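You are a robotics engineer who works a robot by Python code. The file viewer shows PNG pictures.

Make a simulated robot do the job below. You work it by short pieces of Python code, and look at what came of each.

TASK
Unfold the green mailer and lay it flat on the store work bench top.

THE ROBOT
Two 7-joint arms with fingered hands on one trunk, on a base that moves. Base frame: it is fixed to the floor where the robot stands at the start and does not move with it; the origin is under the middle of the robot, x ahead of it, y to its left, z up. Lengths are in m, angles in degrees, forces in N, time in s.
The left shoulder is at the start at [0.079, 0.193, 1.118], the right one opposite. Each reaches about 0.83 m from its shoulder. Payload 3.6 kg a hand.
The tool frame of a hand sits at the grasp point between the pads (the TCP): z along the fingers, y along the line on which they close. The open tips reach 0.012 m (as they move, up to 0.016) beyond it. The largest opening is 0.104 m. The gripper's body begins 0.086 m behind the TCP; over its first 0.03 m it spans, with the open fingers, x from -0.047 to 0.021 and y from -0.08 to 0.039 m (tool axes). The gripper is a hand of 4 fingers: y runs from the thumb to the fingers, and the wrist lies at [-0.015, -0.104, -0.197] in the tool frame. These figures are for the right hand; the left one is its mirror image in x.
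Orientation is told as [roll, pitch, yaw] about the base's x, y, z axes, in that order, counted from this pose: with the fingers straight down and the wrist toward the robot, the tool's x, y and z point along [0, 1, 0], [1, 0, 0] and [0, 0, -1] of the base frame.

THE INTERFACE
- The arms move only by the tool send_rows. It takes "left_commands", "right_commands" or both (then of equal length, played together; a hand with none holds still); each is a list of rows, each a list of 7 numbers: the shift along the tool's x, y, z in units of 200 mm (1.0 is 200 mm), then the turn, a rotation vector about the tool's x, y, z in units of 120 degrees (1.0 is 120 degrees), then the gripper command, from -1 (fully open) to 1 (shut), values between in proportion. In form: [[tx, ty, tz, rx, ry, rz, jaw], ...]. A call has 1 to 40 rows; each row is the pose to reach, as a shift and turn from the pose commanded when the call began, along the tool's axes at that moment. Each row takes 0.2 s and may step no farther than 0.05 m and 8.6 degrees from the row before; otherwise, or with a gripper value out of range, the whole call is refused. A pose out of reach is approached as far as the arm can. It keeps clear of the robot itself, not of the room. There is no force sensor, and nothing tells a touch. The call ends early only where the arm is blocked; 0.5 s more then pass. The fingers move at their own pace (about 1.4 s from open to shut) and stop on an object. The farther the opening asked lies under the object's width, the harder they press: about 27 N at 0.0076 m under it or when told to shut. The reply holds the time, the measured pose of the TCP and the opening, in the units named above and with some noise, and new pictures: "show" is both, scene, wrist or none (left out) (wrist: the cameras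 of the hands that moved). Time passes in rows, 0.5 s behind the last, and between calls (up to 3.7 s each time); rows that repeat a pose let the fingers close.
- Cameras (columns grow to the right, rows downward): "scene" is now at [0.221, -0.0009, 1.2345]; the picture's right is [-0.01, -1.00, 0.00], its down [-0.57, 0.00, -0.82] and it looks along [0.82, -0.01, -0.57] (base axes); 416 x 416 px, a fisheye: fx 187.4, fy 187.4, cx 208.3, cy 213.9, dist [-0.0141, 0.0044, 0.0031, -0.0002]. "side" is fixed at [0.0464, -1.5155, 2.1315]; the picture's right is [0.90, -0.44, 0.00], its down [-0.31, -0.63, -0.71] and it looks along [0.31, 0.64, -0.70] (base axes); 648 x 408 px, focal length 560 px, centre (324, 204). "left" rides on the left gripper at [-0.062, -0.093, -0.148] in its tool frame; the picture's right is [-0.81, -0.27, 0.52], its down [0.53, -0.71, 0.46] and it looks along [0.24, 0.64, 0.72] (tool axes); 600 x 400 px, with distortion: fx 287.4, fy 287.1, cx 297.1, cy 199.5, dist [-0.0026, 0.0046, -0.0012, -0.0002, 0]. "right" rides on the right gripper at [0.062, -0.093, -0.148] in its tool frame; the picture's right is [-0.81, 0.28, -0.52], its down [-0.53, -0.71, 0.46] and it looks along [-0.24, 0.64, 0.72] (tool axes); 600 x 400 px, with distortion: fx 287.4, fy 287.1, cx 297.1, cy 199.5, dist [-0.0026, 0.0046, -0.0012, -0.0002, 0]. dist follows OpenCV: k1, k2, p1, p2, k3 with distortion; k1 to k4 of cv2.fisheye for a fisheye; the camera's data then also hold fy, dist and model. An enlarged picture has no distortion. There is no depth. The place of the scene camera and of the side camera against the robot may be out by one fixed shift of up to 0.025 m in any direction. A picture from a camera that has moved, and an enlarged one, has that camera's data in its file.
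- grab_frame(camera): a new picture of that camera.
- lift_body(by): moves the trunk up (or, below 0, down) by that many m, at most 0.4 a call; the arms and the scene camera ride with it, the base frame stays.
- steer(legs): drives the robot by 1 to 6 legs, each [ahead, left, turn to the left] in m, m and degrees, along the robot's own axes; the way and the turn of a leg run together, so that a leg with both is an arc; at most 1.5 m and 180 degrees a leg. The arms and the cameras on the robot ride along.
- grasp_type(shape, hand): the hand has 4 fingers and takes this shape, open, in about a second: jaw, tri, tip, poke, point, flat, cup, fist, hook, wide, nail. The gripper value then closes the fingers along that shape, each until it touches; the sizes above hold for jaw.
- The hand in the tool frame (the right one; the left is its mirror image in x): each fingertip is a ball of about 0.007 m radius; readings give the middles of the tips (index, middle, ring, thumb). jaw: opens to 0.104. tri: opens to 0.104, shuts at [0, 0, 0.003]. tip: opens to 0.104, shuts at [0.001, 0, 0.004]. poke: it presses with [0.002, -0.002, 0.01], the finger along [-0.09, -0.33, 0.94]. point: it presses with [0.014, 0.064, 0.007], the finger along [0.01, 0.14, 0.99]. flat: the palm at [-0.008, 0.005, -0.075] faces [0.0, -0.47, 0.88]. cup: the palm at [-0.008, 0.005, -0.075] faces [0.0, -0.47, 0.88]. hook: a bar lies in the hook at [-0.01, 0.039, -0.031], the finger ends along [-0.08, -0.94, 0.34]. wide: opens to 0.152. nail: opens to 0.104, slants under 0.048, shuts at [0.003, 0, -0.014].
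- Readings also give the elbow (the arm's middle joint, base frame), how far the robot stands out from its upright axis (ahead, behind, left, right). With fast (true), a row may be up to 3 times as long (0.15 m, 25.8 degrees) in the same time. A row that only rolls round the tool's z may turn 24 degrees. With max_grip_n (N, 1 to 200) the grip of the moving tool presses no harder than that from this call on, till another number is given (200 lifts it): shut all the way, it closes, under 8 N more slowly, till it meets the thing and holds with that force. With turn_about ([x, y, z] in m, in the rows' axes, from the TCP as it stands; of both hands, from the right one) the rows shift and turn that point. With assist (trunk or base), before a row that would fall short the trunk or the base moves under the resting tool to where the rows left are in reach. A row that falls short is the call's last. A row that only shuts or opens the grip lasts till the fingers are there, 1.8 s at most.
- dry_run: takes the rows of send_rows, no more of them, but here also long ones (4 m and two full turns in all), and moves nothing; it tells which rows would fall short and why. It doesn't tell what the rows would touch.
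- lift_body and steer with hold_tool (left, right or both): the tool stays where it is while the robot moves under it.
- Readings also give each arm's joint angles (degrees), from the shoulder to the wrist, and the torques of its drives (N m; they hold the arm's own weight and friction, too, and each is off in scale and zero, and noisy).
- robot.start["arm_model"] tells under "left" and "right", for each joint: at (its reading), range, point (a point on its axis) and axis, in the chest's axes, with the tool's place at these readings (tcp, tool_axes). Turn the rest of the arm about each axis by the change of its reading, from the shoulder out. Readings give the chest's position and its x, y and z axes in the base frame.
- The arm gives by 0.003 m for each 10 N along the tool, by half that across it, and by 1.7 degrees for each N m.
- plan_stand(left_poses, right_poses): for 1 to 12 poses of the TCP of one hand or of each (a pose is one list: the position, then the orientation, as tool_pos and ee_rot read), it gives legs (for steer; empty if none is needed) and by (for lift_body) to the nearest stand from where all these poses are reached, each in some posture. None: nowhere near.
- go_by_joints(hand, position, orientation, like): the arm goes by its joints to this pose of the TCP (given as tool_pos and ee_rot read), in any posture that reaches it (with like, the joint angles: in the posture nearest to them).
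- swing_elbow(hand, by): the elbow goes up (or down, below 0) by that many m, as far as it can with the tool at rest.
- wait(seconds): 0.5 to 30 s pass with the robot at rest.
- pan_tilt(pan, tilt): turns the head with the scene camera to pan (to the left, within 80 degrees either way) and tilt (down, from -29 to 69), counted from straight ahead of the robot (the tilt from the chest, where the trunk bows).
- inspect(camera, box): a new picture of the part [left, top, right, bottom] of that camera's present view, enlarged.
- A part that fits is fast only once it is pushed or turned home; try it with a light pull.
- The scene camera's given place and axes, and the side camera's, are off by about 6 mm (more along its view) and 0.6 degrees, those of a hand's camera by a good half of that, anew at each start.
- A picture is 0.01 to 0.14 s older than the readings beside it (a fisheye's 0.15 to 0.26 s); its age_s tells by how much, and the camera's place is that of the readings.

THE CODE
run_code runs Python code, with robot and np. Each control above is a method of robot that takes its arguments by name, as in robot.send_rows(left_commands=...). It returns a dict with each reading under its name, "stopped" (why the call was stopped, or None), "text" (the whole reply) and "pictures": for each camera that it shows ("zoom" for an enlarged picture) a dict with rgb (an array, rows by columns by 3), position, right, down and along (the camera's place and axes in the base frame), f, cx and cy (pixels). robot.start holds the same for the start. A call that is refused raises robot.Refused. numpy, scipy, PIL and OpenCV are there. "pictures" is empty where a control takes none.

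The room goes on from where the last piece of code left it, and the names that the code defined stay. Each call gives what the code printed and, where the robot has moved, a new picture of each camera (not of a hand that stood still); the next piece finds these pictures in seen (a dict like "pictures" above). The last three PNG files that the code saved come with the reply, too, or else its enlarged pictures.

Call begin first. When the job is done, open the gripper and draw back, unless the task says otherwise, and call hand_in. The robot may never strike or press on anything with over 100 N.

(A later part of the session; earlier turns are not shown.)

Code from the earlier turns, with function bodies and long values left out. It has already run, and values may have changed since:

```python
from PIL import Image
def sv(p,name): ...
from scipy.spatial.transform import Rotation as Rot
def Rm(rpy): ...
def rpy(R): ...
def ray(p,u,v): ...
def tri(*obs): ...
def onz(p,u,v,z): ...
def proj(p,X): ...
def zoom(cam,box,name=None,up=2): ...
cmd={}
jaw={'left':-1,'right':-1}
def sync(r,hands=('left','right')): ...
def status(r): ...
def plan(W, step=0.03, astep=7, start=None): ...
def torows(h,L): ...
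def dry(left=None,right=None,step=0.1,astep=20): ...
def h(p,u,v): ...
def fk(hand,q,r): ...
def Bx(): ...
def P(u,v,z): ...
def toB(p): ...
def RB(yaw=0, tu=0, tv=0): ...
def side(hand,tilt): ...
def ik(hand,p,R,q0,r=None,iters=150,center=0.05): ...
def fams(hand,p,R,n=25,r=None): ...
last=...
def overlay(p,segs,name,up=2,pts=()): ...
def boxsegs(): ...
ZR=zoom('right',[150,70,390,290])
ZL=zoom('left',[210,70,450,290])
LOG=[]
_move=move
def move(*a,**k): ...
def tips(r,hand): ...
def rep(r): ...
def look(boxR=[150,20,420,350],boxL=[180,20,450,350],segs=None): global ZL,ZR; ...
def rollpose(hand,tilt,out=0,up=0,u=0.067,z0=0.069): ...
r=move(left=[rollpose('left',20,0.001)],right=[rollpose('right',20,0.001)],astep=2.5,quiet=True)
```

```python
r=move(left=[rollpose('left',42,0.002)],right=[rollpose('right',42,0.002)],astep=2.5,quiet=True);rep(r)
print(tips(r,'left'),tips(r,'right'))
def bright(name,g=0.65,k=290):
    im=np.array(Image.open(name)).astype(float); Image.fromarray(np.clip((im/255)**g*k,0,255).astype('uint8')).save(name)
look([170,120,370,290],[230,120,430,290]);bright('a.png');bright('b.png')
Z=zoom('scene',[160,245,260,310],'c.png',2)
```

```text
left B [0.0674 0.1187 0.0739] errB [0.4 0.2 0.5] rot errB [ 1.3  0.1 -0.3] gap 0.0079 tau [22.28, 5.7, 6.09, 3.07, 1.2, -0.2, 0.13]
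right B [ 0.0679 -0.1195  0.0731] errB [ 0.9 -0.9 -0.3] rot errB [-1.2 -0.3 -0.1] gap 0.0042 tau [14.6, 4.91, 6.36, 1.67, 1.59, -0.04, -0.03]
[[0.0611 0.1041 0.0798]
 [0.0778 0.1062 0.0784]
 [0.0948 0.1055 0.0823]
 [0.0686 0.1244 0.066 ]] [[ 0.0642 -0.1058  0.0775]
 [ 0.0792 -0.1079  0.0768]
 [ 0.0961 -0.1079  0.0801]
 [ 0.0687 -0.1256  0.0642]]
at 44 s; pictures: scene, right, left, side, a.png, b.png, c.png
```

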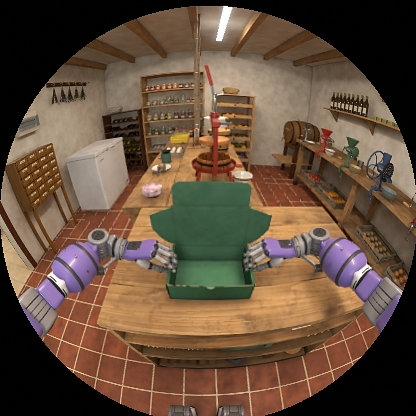

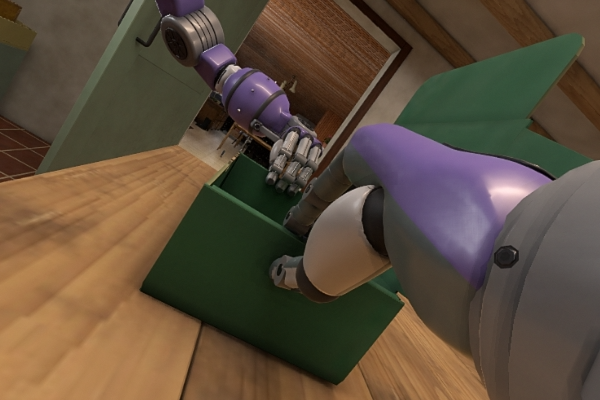

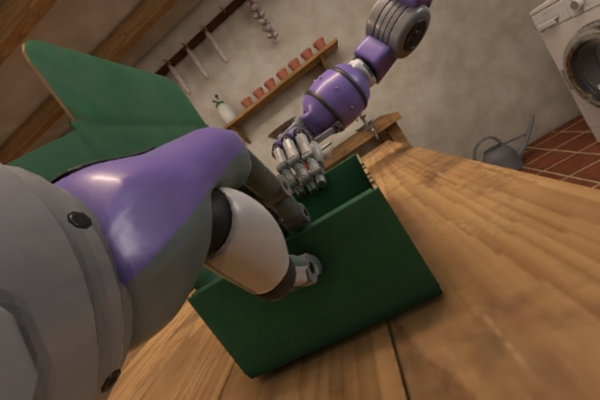

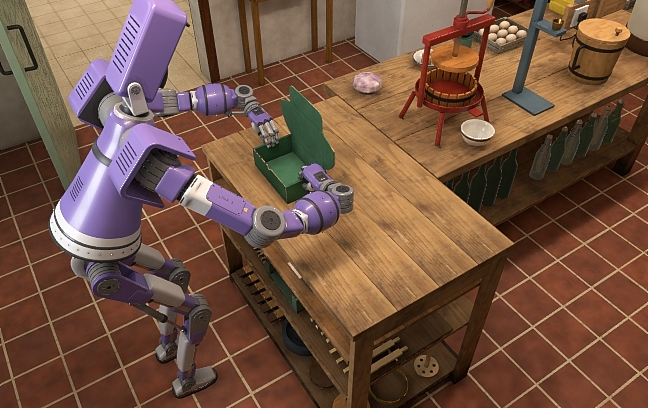

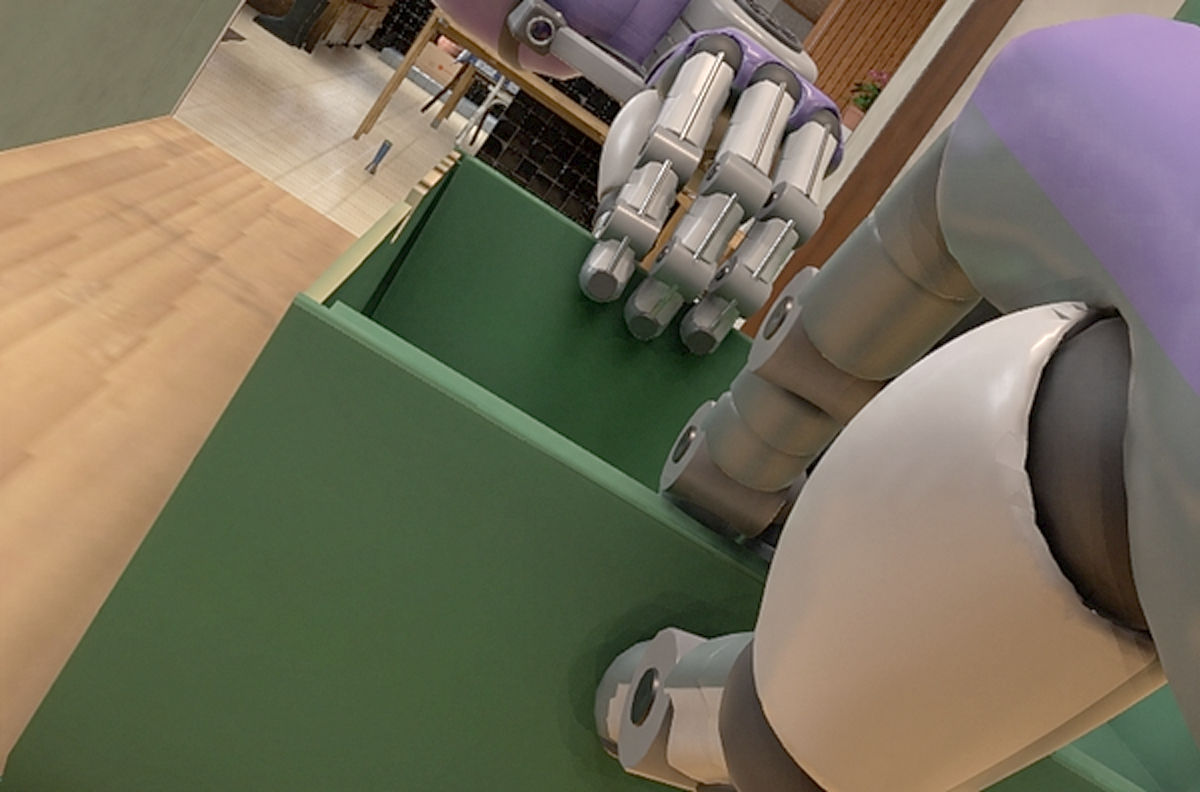

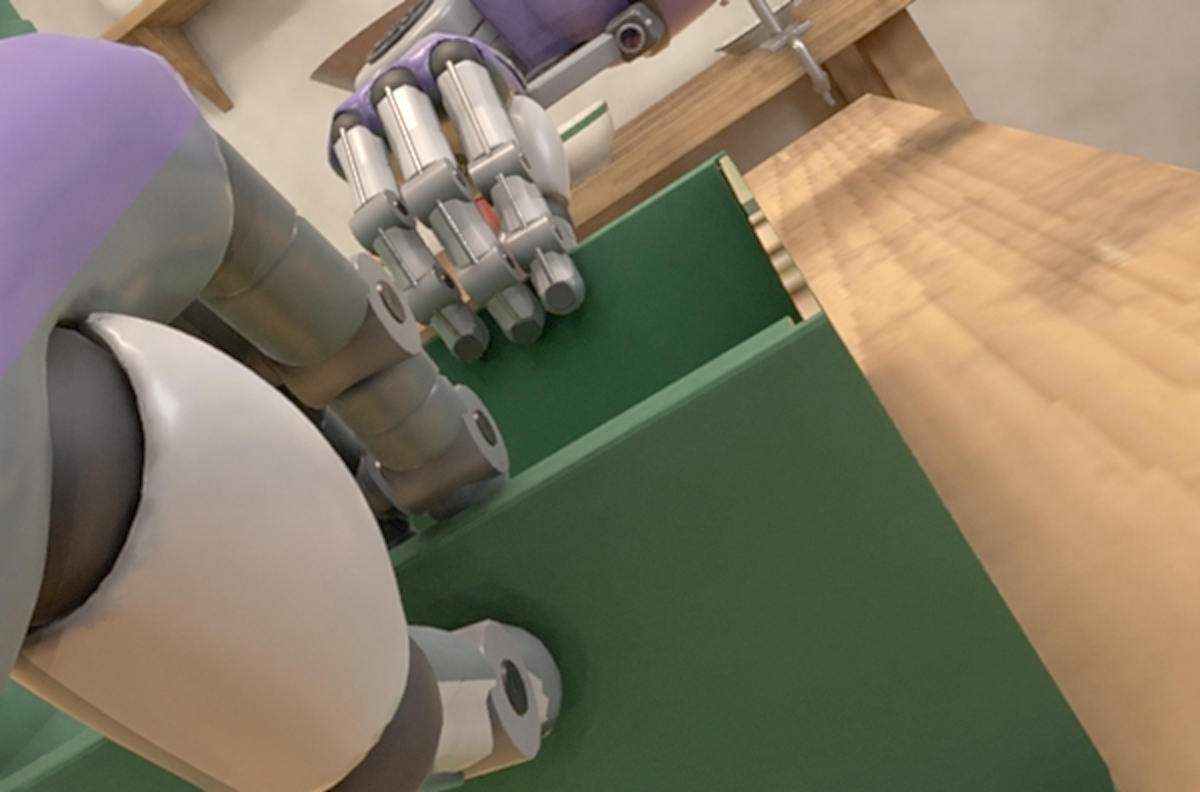

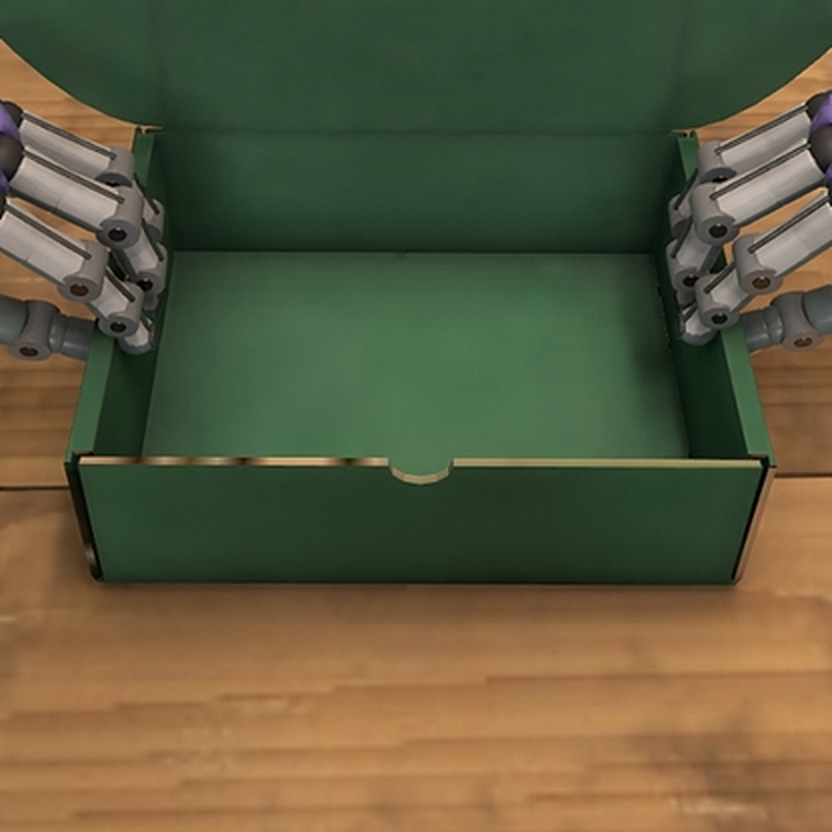

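```python
r=move(left=[(None,None,0.2)],right=[(None,None,0.2)],quiet=True);rep(r)
r=move(left=[(P(0.067,0.125,0.10),side('left',25)),(P(0.06,0.125,0.125),side('left',0))],right=[(P(0.067,-0.125,0.10),side('right',25)),(P(0.06,-0.125,0.125),side('right',0))],quiet=True);rep(r)
look([200,70,360,220],[240,70,400,220]);bright('a.png');bright('b.png')
Z=zoom('scene',[160,245,260,310],'c.png',2)
```

```text
left B [0.0676 0.1188 0.0747] errB [0.6 0.2 1.3] rot errB [ 0.1  0.2 -0. ] gap 0.0414 tau [20.7, 4.63, 5.34, 2.98, 0.65, 0.03, 0.05]
right B [ 0.068  -0.119   0.0732] errB [ 1.  -0.4 -0.2] rot errB [ 0.1 -0.4 -0.3] gap 0.0417 tau [15.04, 5.11, 5.23, 2.22, 1.07, 0.11, 0.12]
left B [0.0605 0.1259 0.128 ] errB [0.5 0.9 3. ] rot errB [-0.2  0.1  0.1] gap 0.0415 tau [22.58, 1.99, 7.44, 0.42, 0.41, -0.54, 0.0]
right B [ 0.063  -0.1266  0.1258] errB [ 3.  -1.6  0.8] rot errB [ 0.1 -0.  -0.4] gap 0.0419 tau [16.13, 2.48, 6.87, 0.69, 0.74, -0.36, 0.02]
at 47 s; pictures: scene, right, left, side, a.png, b.png, c.png
```

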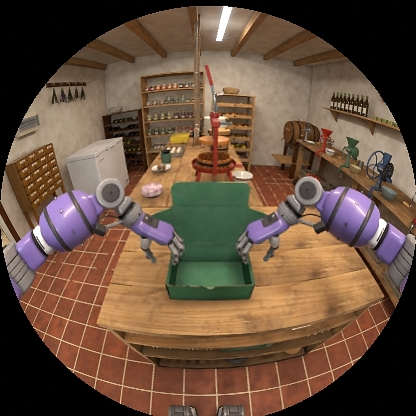

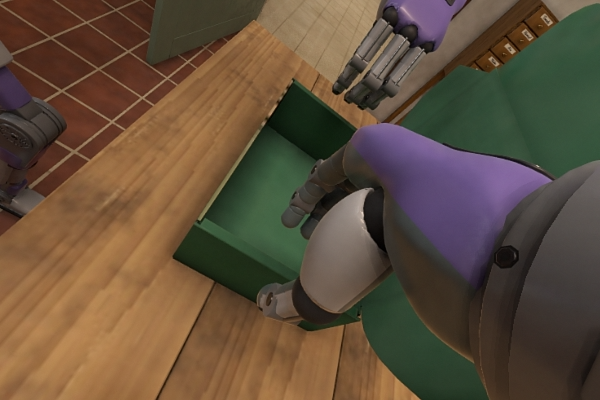

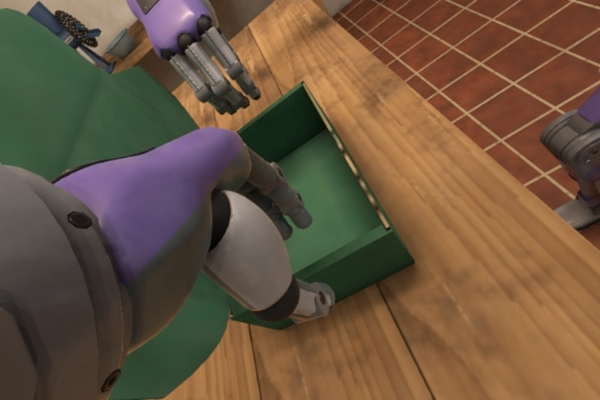

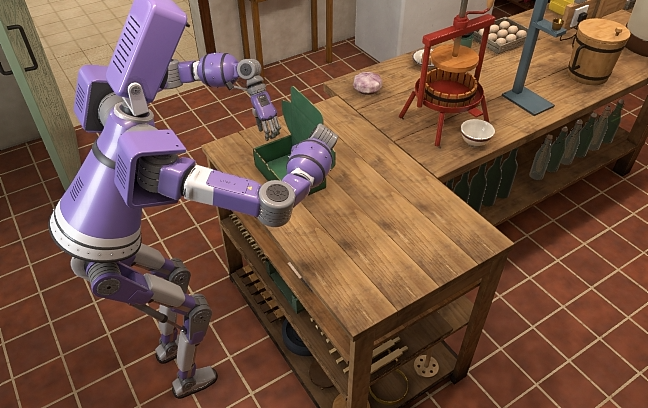

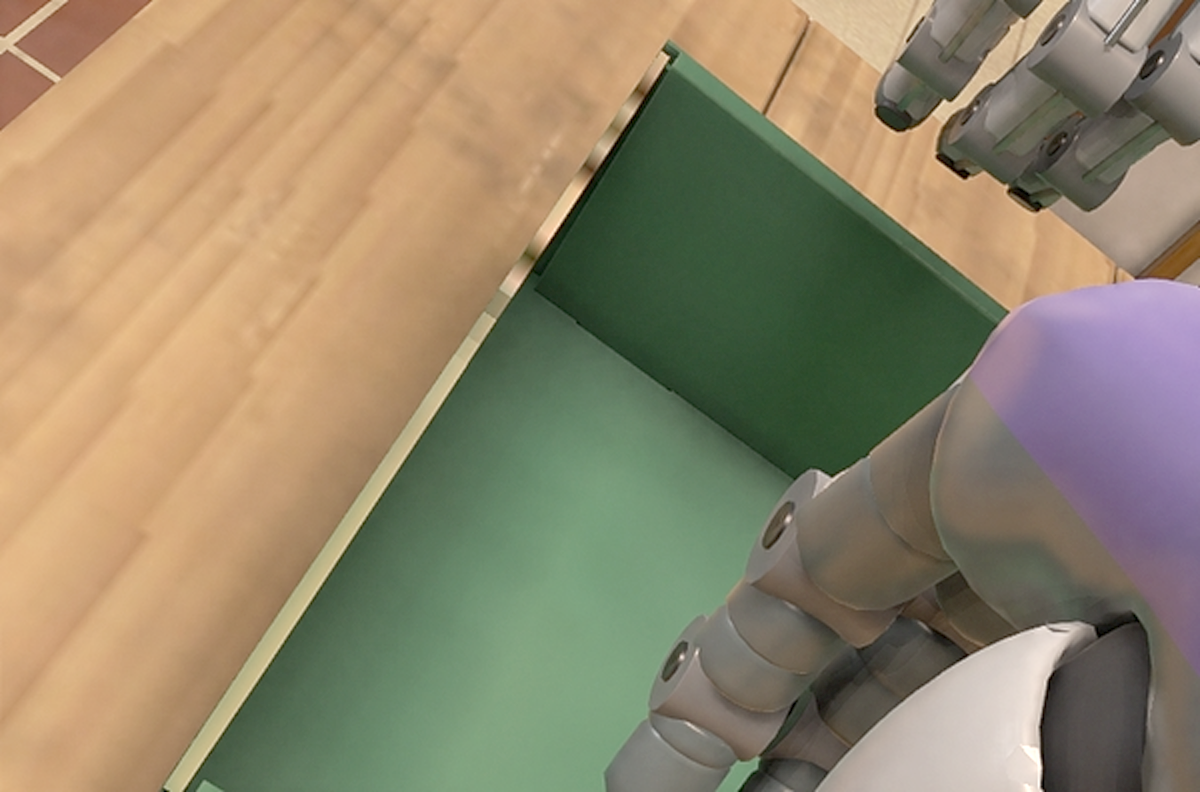

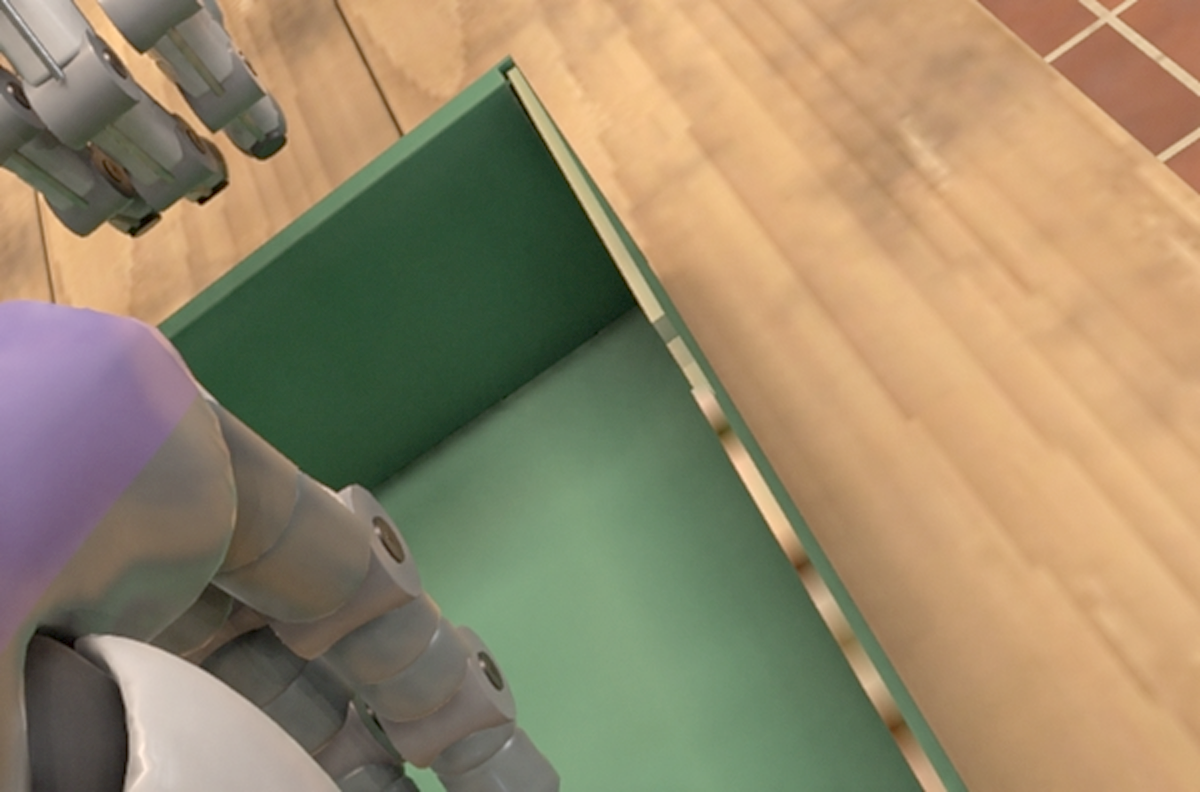

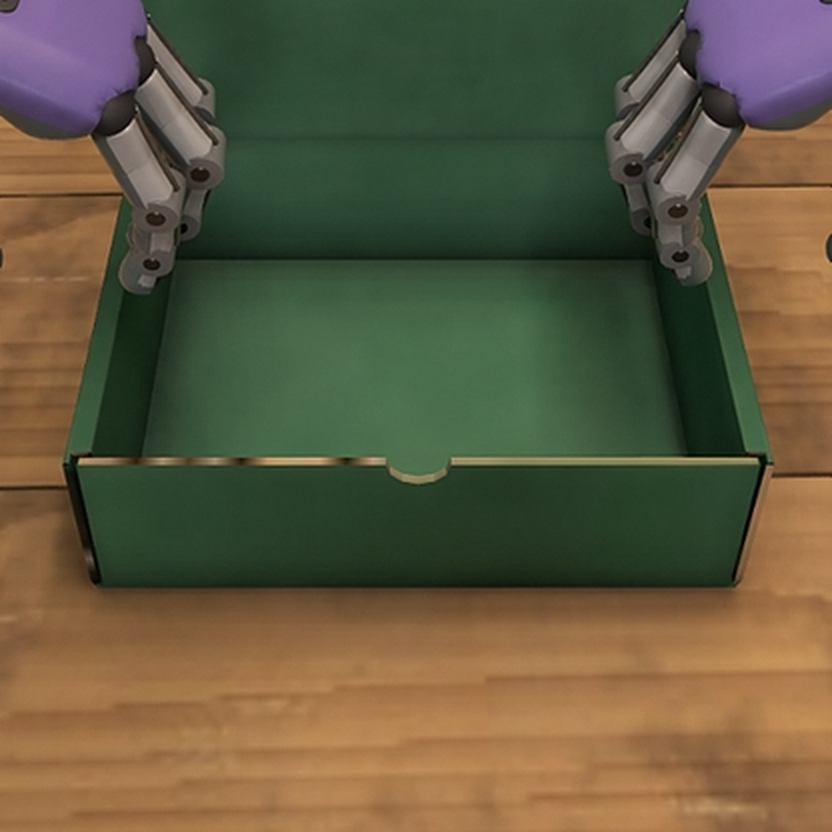

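```python
def tipoff(hand,idx=(0,1)):
    return np.mean([last[hand+'_fingertips'][i] for i in idx],0)
TO={h_:tipoff(h_) for h_ in ('left','right')};print(TO)
def tp(hand,u,v,z,R,j=None): return (P(u,v,z)-R@TO[hand],R,j)
def spread(v,z,tilt=0,u=0.07): return dict(left=[tp('left',u,v,z,side('left',tilt))],right=[tp('right',u,-v,z,side('right',tilt))])
def force(r,r0,hand):
    J=fk(hand,r[hand+'_joint angles'],r)[2];dt=np.array(r[hand+'_joint torques'])-np.array(r0[hand+'_joint torques'])
    w=1/np.array([0.7,0.7,0.4,0.5,0.15,0.12,0.08])
    F=np.linalg.lstsq((J[:3].T)*w[:,None],dt*w,rcond=None)[0]
    return (Bx().T@F).round(1)
r=move(**spread(0.092,0.095),quiet=True,max_grip_n=20)
r=move(**spread(0.092,0.076),quiet=True)
r0=move(**spread(0.099,0.076),quiet=True,step=0.003);rep(r0);print(tips(r0,'left')[:3],tips(r0,'right')[:3])
for v in (0.104,0.108,0.112):
    r=move(**spread(v,0.076),quiet=True,step=0.002);rep(r)
    print(v,'F',force(r,r0,'left'),force(r,r0,'right'),tips(r,'left')[:3,1:].ravel(),tips(r,'right')[:3,1:].ravel())
look([170,20,400,250],[200,20,430,250]);bright('a.png');bright('b.png')
Z=zoom('scene',[160,245,260,310],'c.png',2)
```

```text
{'left': array([0.0018 , 0.0278 , 0.00475]), 'right': array([-0.0027 ,  0.02795,  0.0037 ])}
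left B [0.0682 0.1272 0.0817] errB [-0.   0.4  1. ] rot errB [ 0.2  0.1 -0.4] gap 0.0415 tau [23.16, 2.53, 7.22, 1.29, 0.34, -0.45, 0.03]
right B [ 0.0693 -0.1269  0.0812] errB [2.  0.  1.5] rot errB [ 0.2 -0.1 -0.3] gap 0.0419 tau [15.4, 2.94, 7.03, 0.97, 0.65, -0.32, 0.06]
[[0.061  0.0997 0.0761]
 [0.0786 0.0991 0.0776]
 [0.0956 0.0975 0.0814]] [[ 0.0633 -0.0989  0.0777]
 [ 0.0809 -0.0991  0.0775]
 [ 0.0966 -0.0974  0.0822]]
left B [0.0674 0.132  0.081 ] errB [-0.8  0.2  0.3] rot errB [ 0.2  0.1 -0.4] gap 0.0415 tau [23.49, 3.04, 7.45, 0.92, 0.34, -0.36, 0.05]
right B [ 0.0685 -0.1315  0.08  ] errB [1.2 0.5 0.3] rot errB [ 0.2 -0.1 -0.4] gap 0.0419 tau [15.35, 2.74, 6.89, 0.47, 0.63, -0.31, 0.02]
0.104 F [-0.2  0.9  0.9] [ 0.2 -0.1 -0.4] [0.1045 0.0754 0.104  0.0769 0.1023 0.0807] [-0.1034  0.0765 -0.1036  0.0763 -0.102   0.081 ]
left B [0.0685 0.136  0.0828] errB [0.3 0.2 2.1] rot errB [ 0.   0.  -0.5] gap 0.0443 tau [22.31, 5.68, 7.05, -0.07, -0.17, 0.26, 0.03]
right B [ 0.0679 -0.1352  0.0814] errB [0.6 0.7 1.7] rot errB [ 0.1 -0.2 -0.2] gap 0.0435 tau [15.76, 4.95, 6.49, -0.29, -0.21, 0.17, 0.01]
0.108 F [-1.   4.9  0.3] [ 0.  -4.7 -0.4] [0.1064 0.0779 0.106  0.079  0.1055 0.0829] [-0.1047  0.0773 -0.1044  0.0771 -0.1051  0.0812]
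left B [0.0675 0.1359 0.0833] errB [-0.7 -3.9  2.6] rot errB [-0.3  0.  -0.4] gap 0.0443 tau [22.42, 9.13, 6.83, -2.44, -0.97, 1.25, -0.01]
right B [ 0.0685 -0.1351  0.0814] errB [1.2 4.9 1.7] rot errB [ 0.3 -0.1 -0. ] gap 0.044 tau [15.49, 8.42, 6.13, -2.98, -1.44, 0.8, -0.09]
0.112 F [-2.  12.1  1.1] [  0.6 -11.8  -0.8] [0.1063 0.0786 0.1059 0.0797 0.1055 0.0827] [-0.1046  0.0774 -0.1043  0.0772 -0.1056  0.0818]
at 52 s; pictures: scene, right, left, side, a.png, b.png, c.png
```

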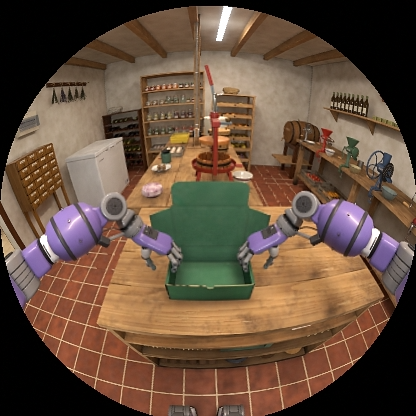

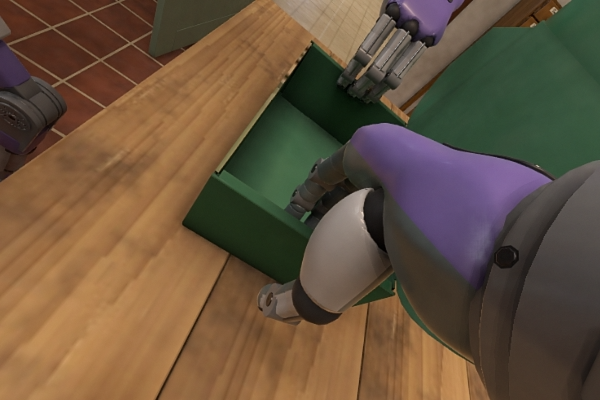

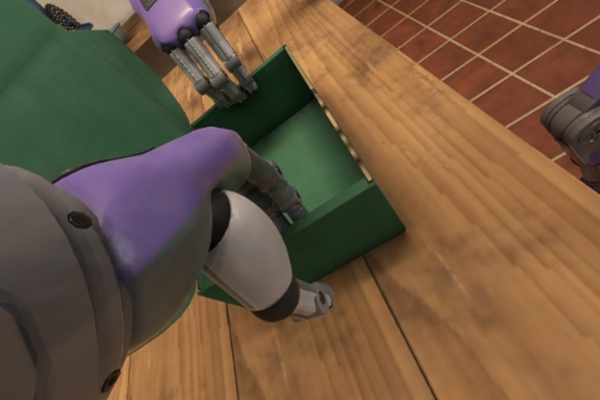

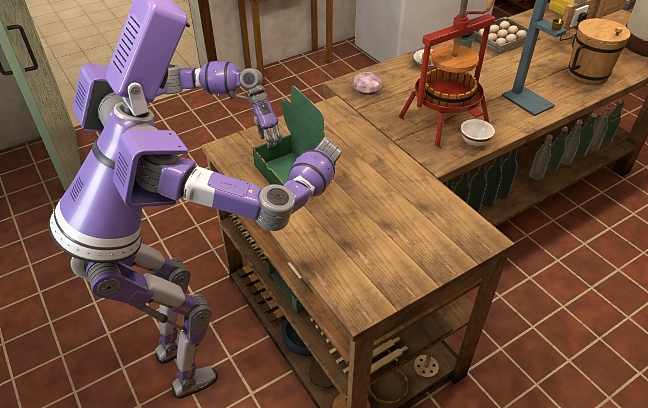

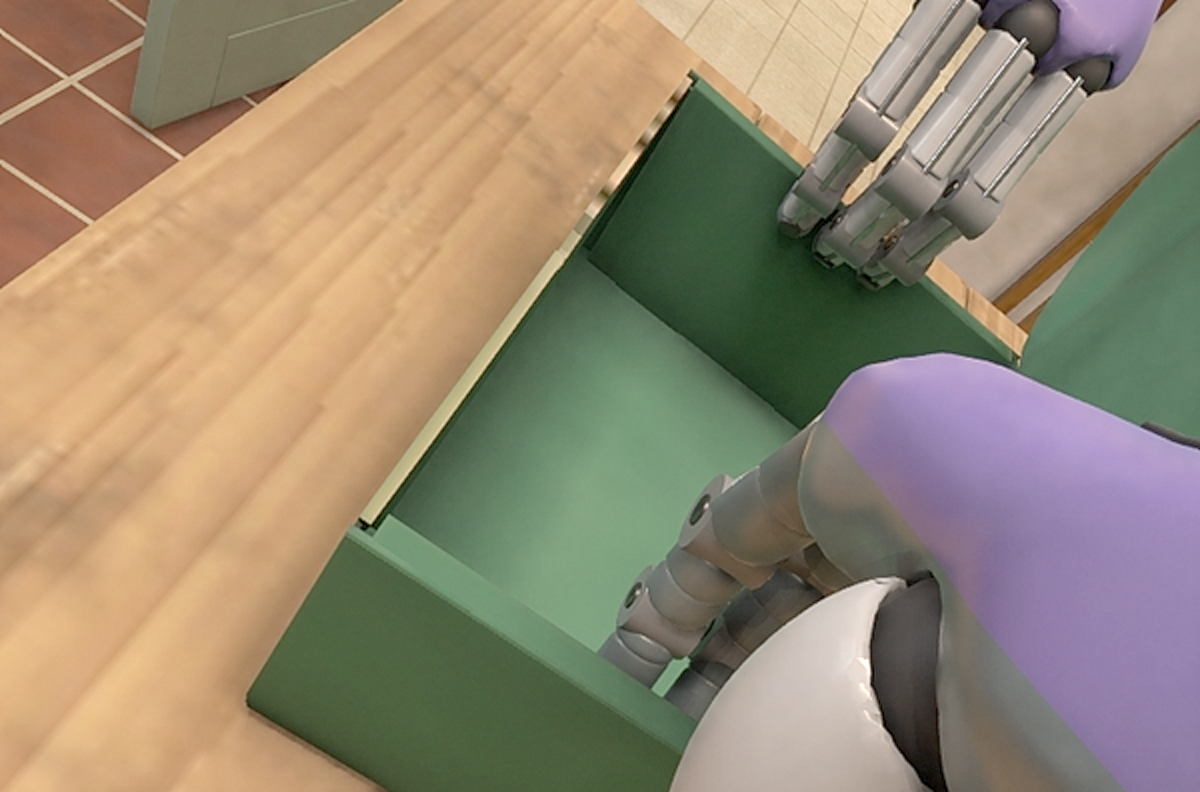

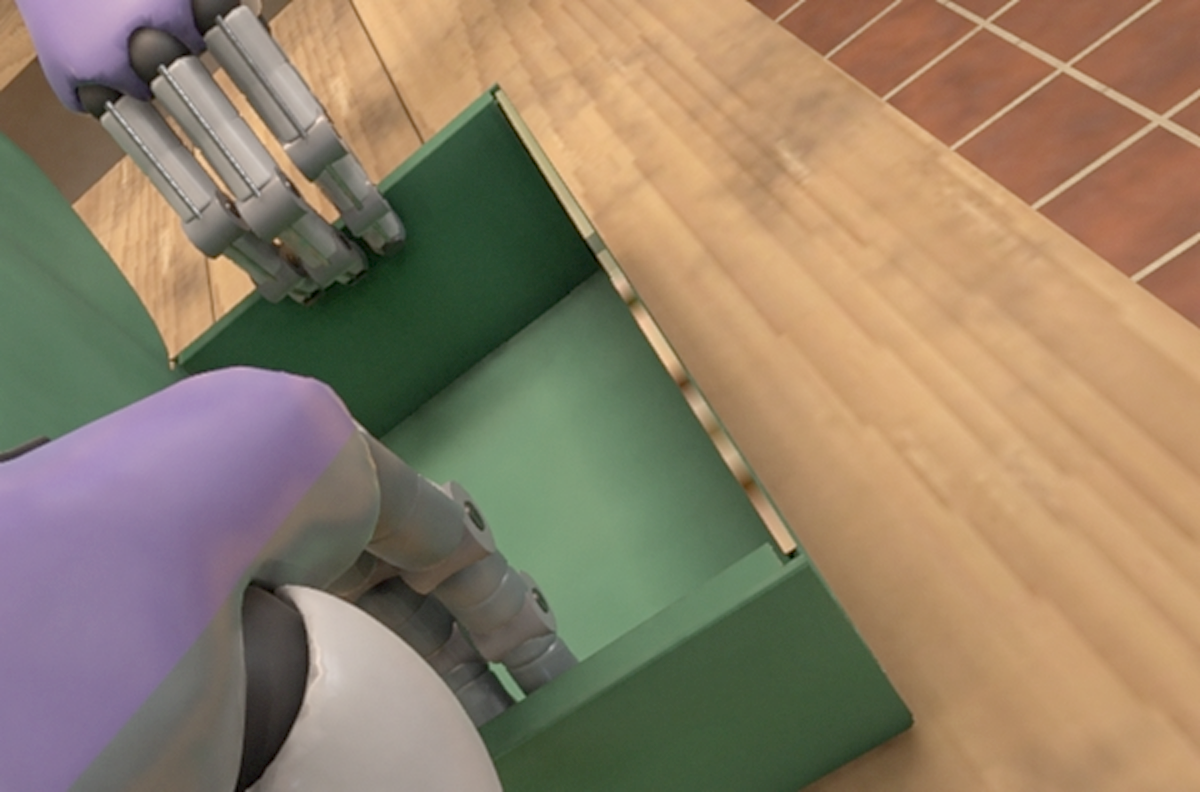

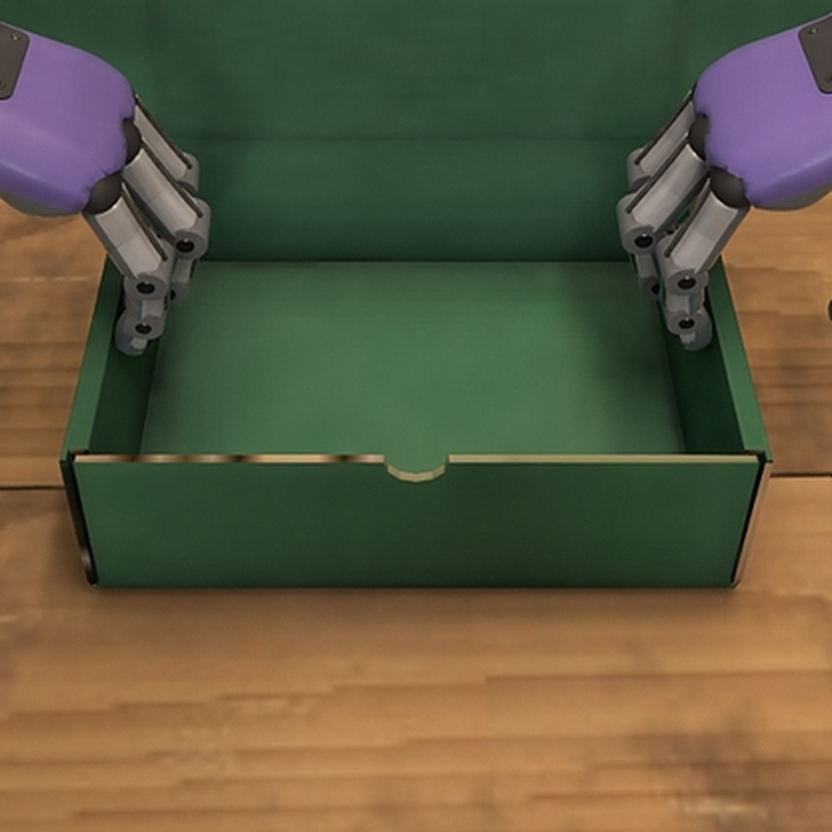

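```python
for v in (0.115,0.118):
    r=move(**spread(v,0.0765),quiet=True,step=0.0015,max_grip_n=30);rep(r)
    print(v,'F',force(r,r0,'left'),force(r,r0,'right'),tips(r,'left')[:3,1:].ravel(),tips(r,'right')[:3,1:].ravel())
look([170,20,400,250],[200,20,430,250]);bright('a.png');bright('b.png')
Z=zoom('scene',[160,245,260,310],'c.png',2)
```

```text
left B [0.0685 0.1359 0.0831] errB [ 0.3 -6.9  1.9] rot errB [-0.5  0.  -0.8] gap 0.043 tau [22.49, 14.34, 6.59, -4.41, -1.75, 2.36, -0.11]
right B [ 0.0679 -0.1354  0.0823] errB [0.6 7.5 2.1] rot errB [ 0.5 -0.1  0.2] gap 0.0438 tau [15.61, 12.61, 5.83, -4.1, -2.56, 1.44, -0.03]
0.115 F [-3.4 20.4  2.7] [  0.3 -18.7  -0.2] [0.1063 0.0785 0.1058 0.0796 0.1053 0.0826] [-0.1049  0.0785 -0.1045  0.0782 -0.1063  0.0828]
left B [0.0667 0.1361 0.0836] errB [-1.5 -9.7  2.3] rot errB [-0.8  0.  -0.7] gap 0.0429 tau [22.58, 16.81, 6.56, -6.38, -2.34, 3.09, -0.05]
right B [ 0.0662 -0.1353  0.0831] errB [-1.1 10.6  2.9] rot errB [ 0.7 -0.1  0.4] gap 0.0441 tau [15.98, 15.17, 5.41, -5.46, -3.42, 1.92, -0.12]
0.118 F [-4.2 25.8  3.6] [  0.5 -23.8  -0.3] [0.1073 0.0801 0.107  0.0795 0.1066 0.0844] [-0.1048  0.0794 -0.1044  0.0791 -0.1057  0.0827]
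at 54 s; pictures: scene, side, a.png, b.png, c.png
```

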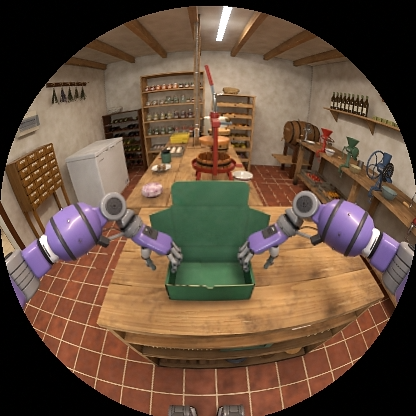

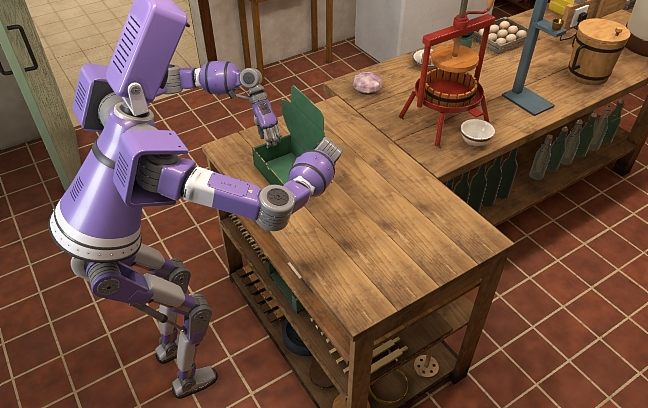

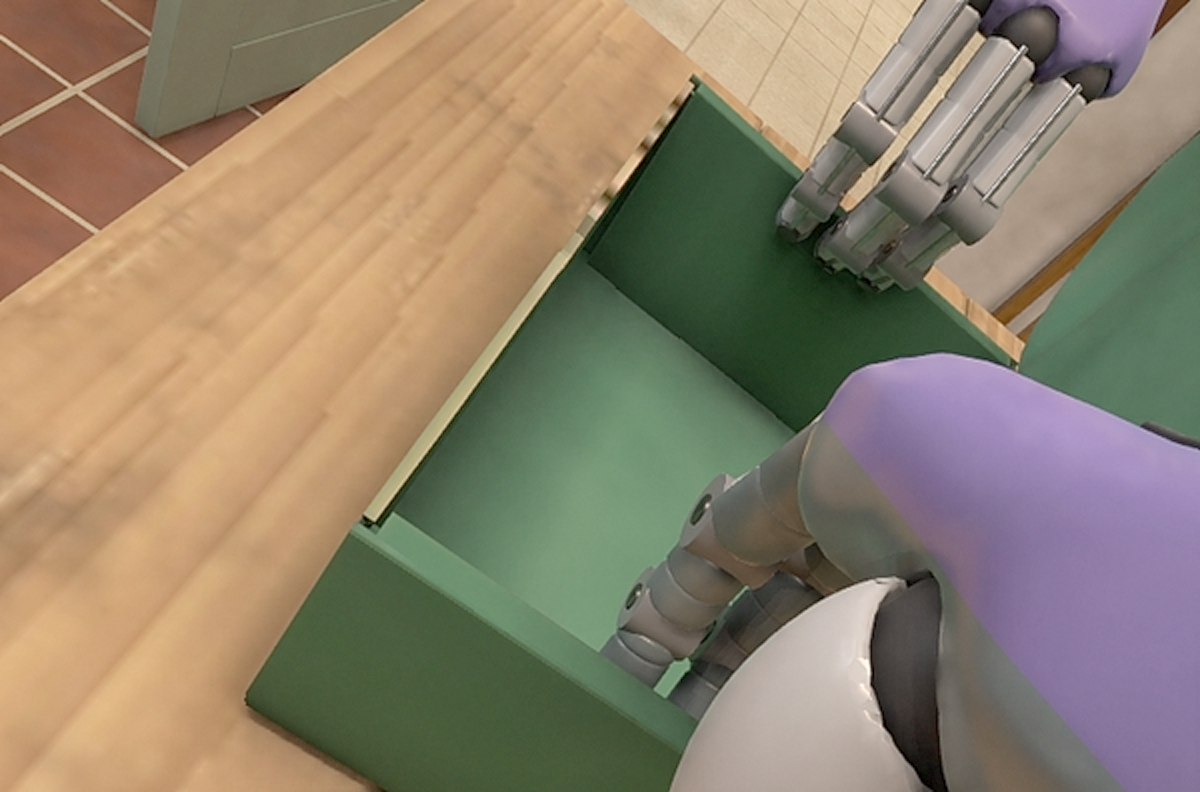

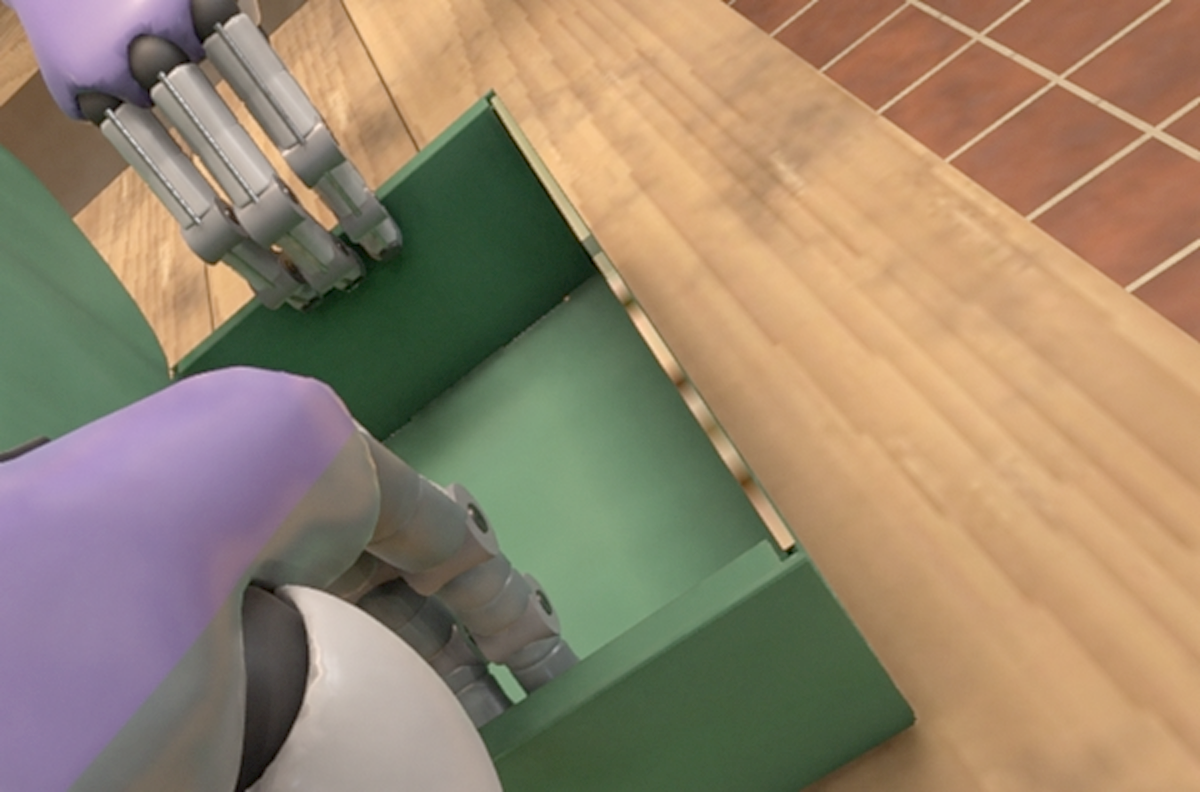

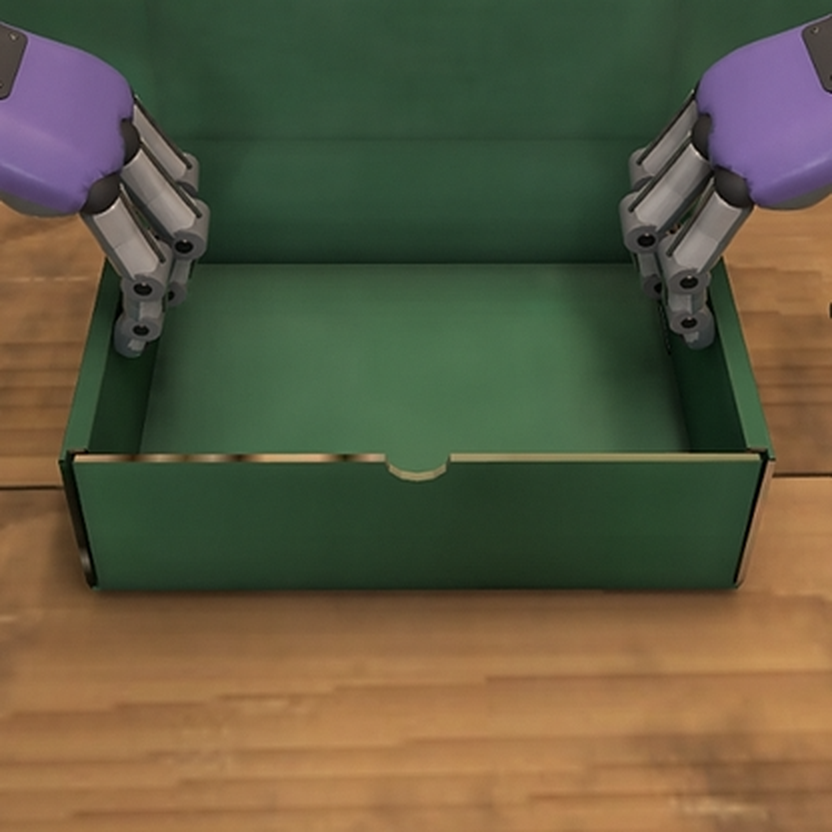

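```python
r=move(**spread(0.095,0.0765),quiet=True,step=0.005)
r=move(**spread(0.09,0.13),quiet=True)
r=robot.grasp_type(shape='nail',hand='right');last=r;jaw['right']=-1;print(r['right_fingertips'],r['right_finger_gap'])
r=move(right=[(P(0.04,-0.03,0.15),RB(30),0.4)],left=[(P(0.02,0.16,0.14),side('left',20))],quiet=True);r=robot.wait(seconds=1);print(r['right_fingertips'],r['right_finger_gap'])
def zat(cam,X,half,name=None,up=2):
    p=robot.grab_frame(camera=cam)['pictures'][cam];q=proj(p,X)[0];Hh,Ww=p['rgb'].shape[:2]
    hx=half;hy=half*Hh/Ww
    x0=int(np.clip(q[0]-hx,0,Ww-2*hx));y0=int(np.clip(q[1]-hy,0,Hh-2*hy))
    return zoom(cam,[x0,y0,int(x0+2*hx),int(y0+2*hy)],name,up)
X=np.array(r['right_tool_pos'])
zat('left',X,60,'a.png');zat('right',X,80,'b.png');zat('scene',X,35,'c.png')
```

```text
[[0.0016, 0.0586, 0.0023], [-0.0092, -0.0042, -0.0428], [-0.0246, -0.0075, -0.0517], [-0.0003, -0.0587, 0.0026]] 0.0978
[[0.0015, 0.0226, -0.0144], [-0.0088, -0.0036, -0.0471], [-0.0247, -0.0071, -0.0554], [0.0023, -0.0242, -0.0153]] 0.0317
at 62 s; pictures: scene, right, left, side, a.png, b.png, c.png
```

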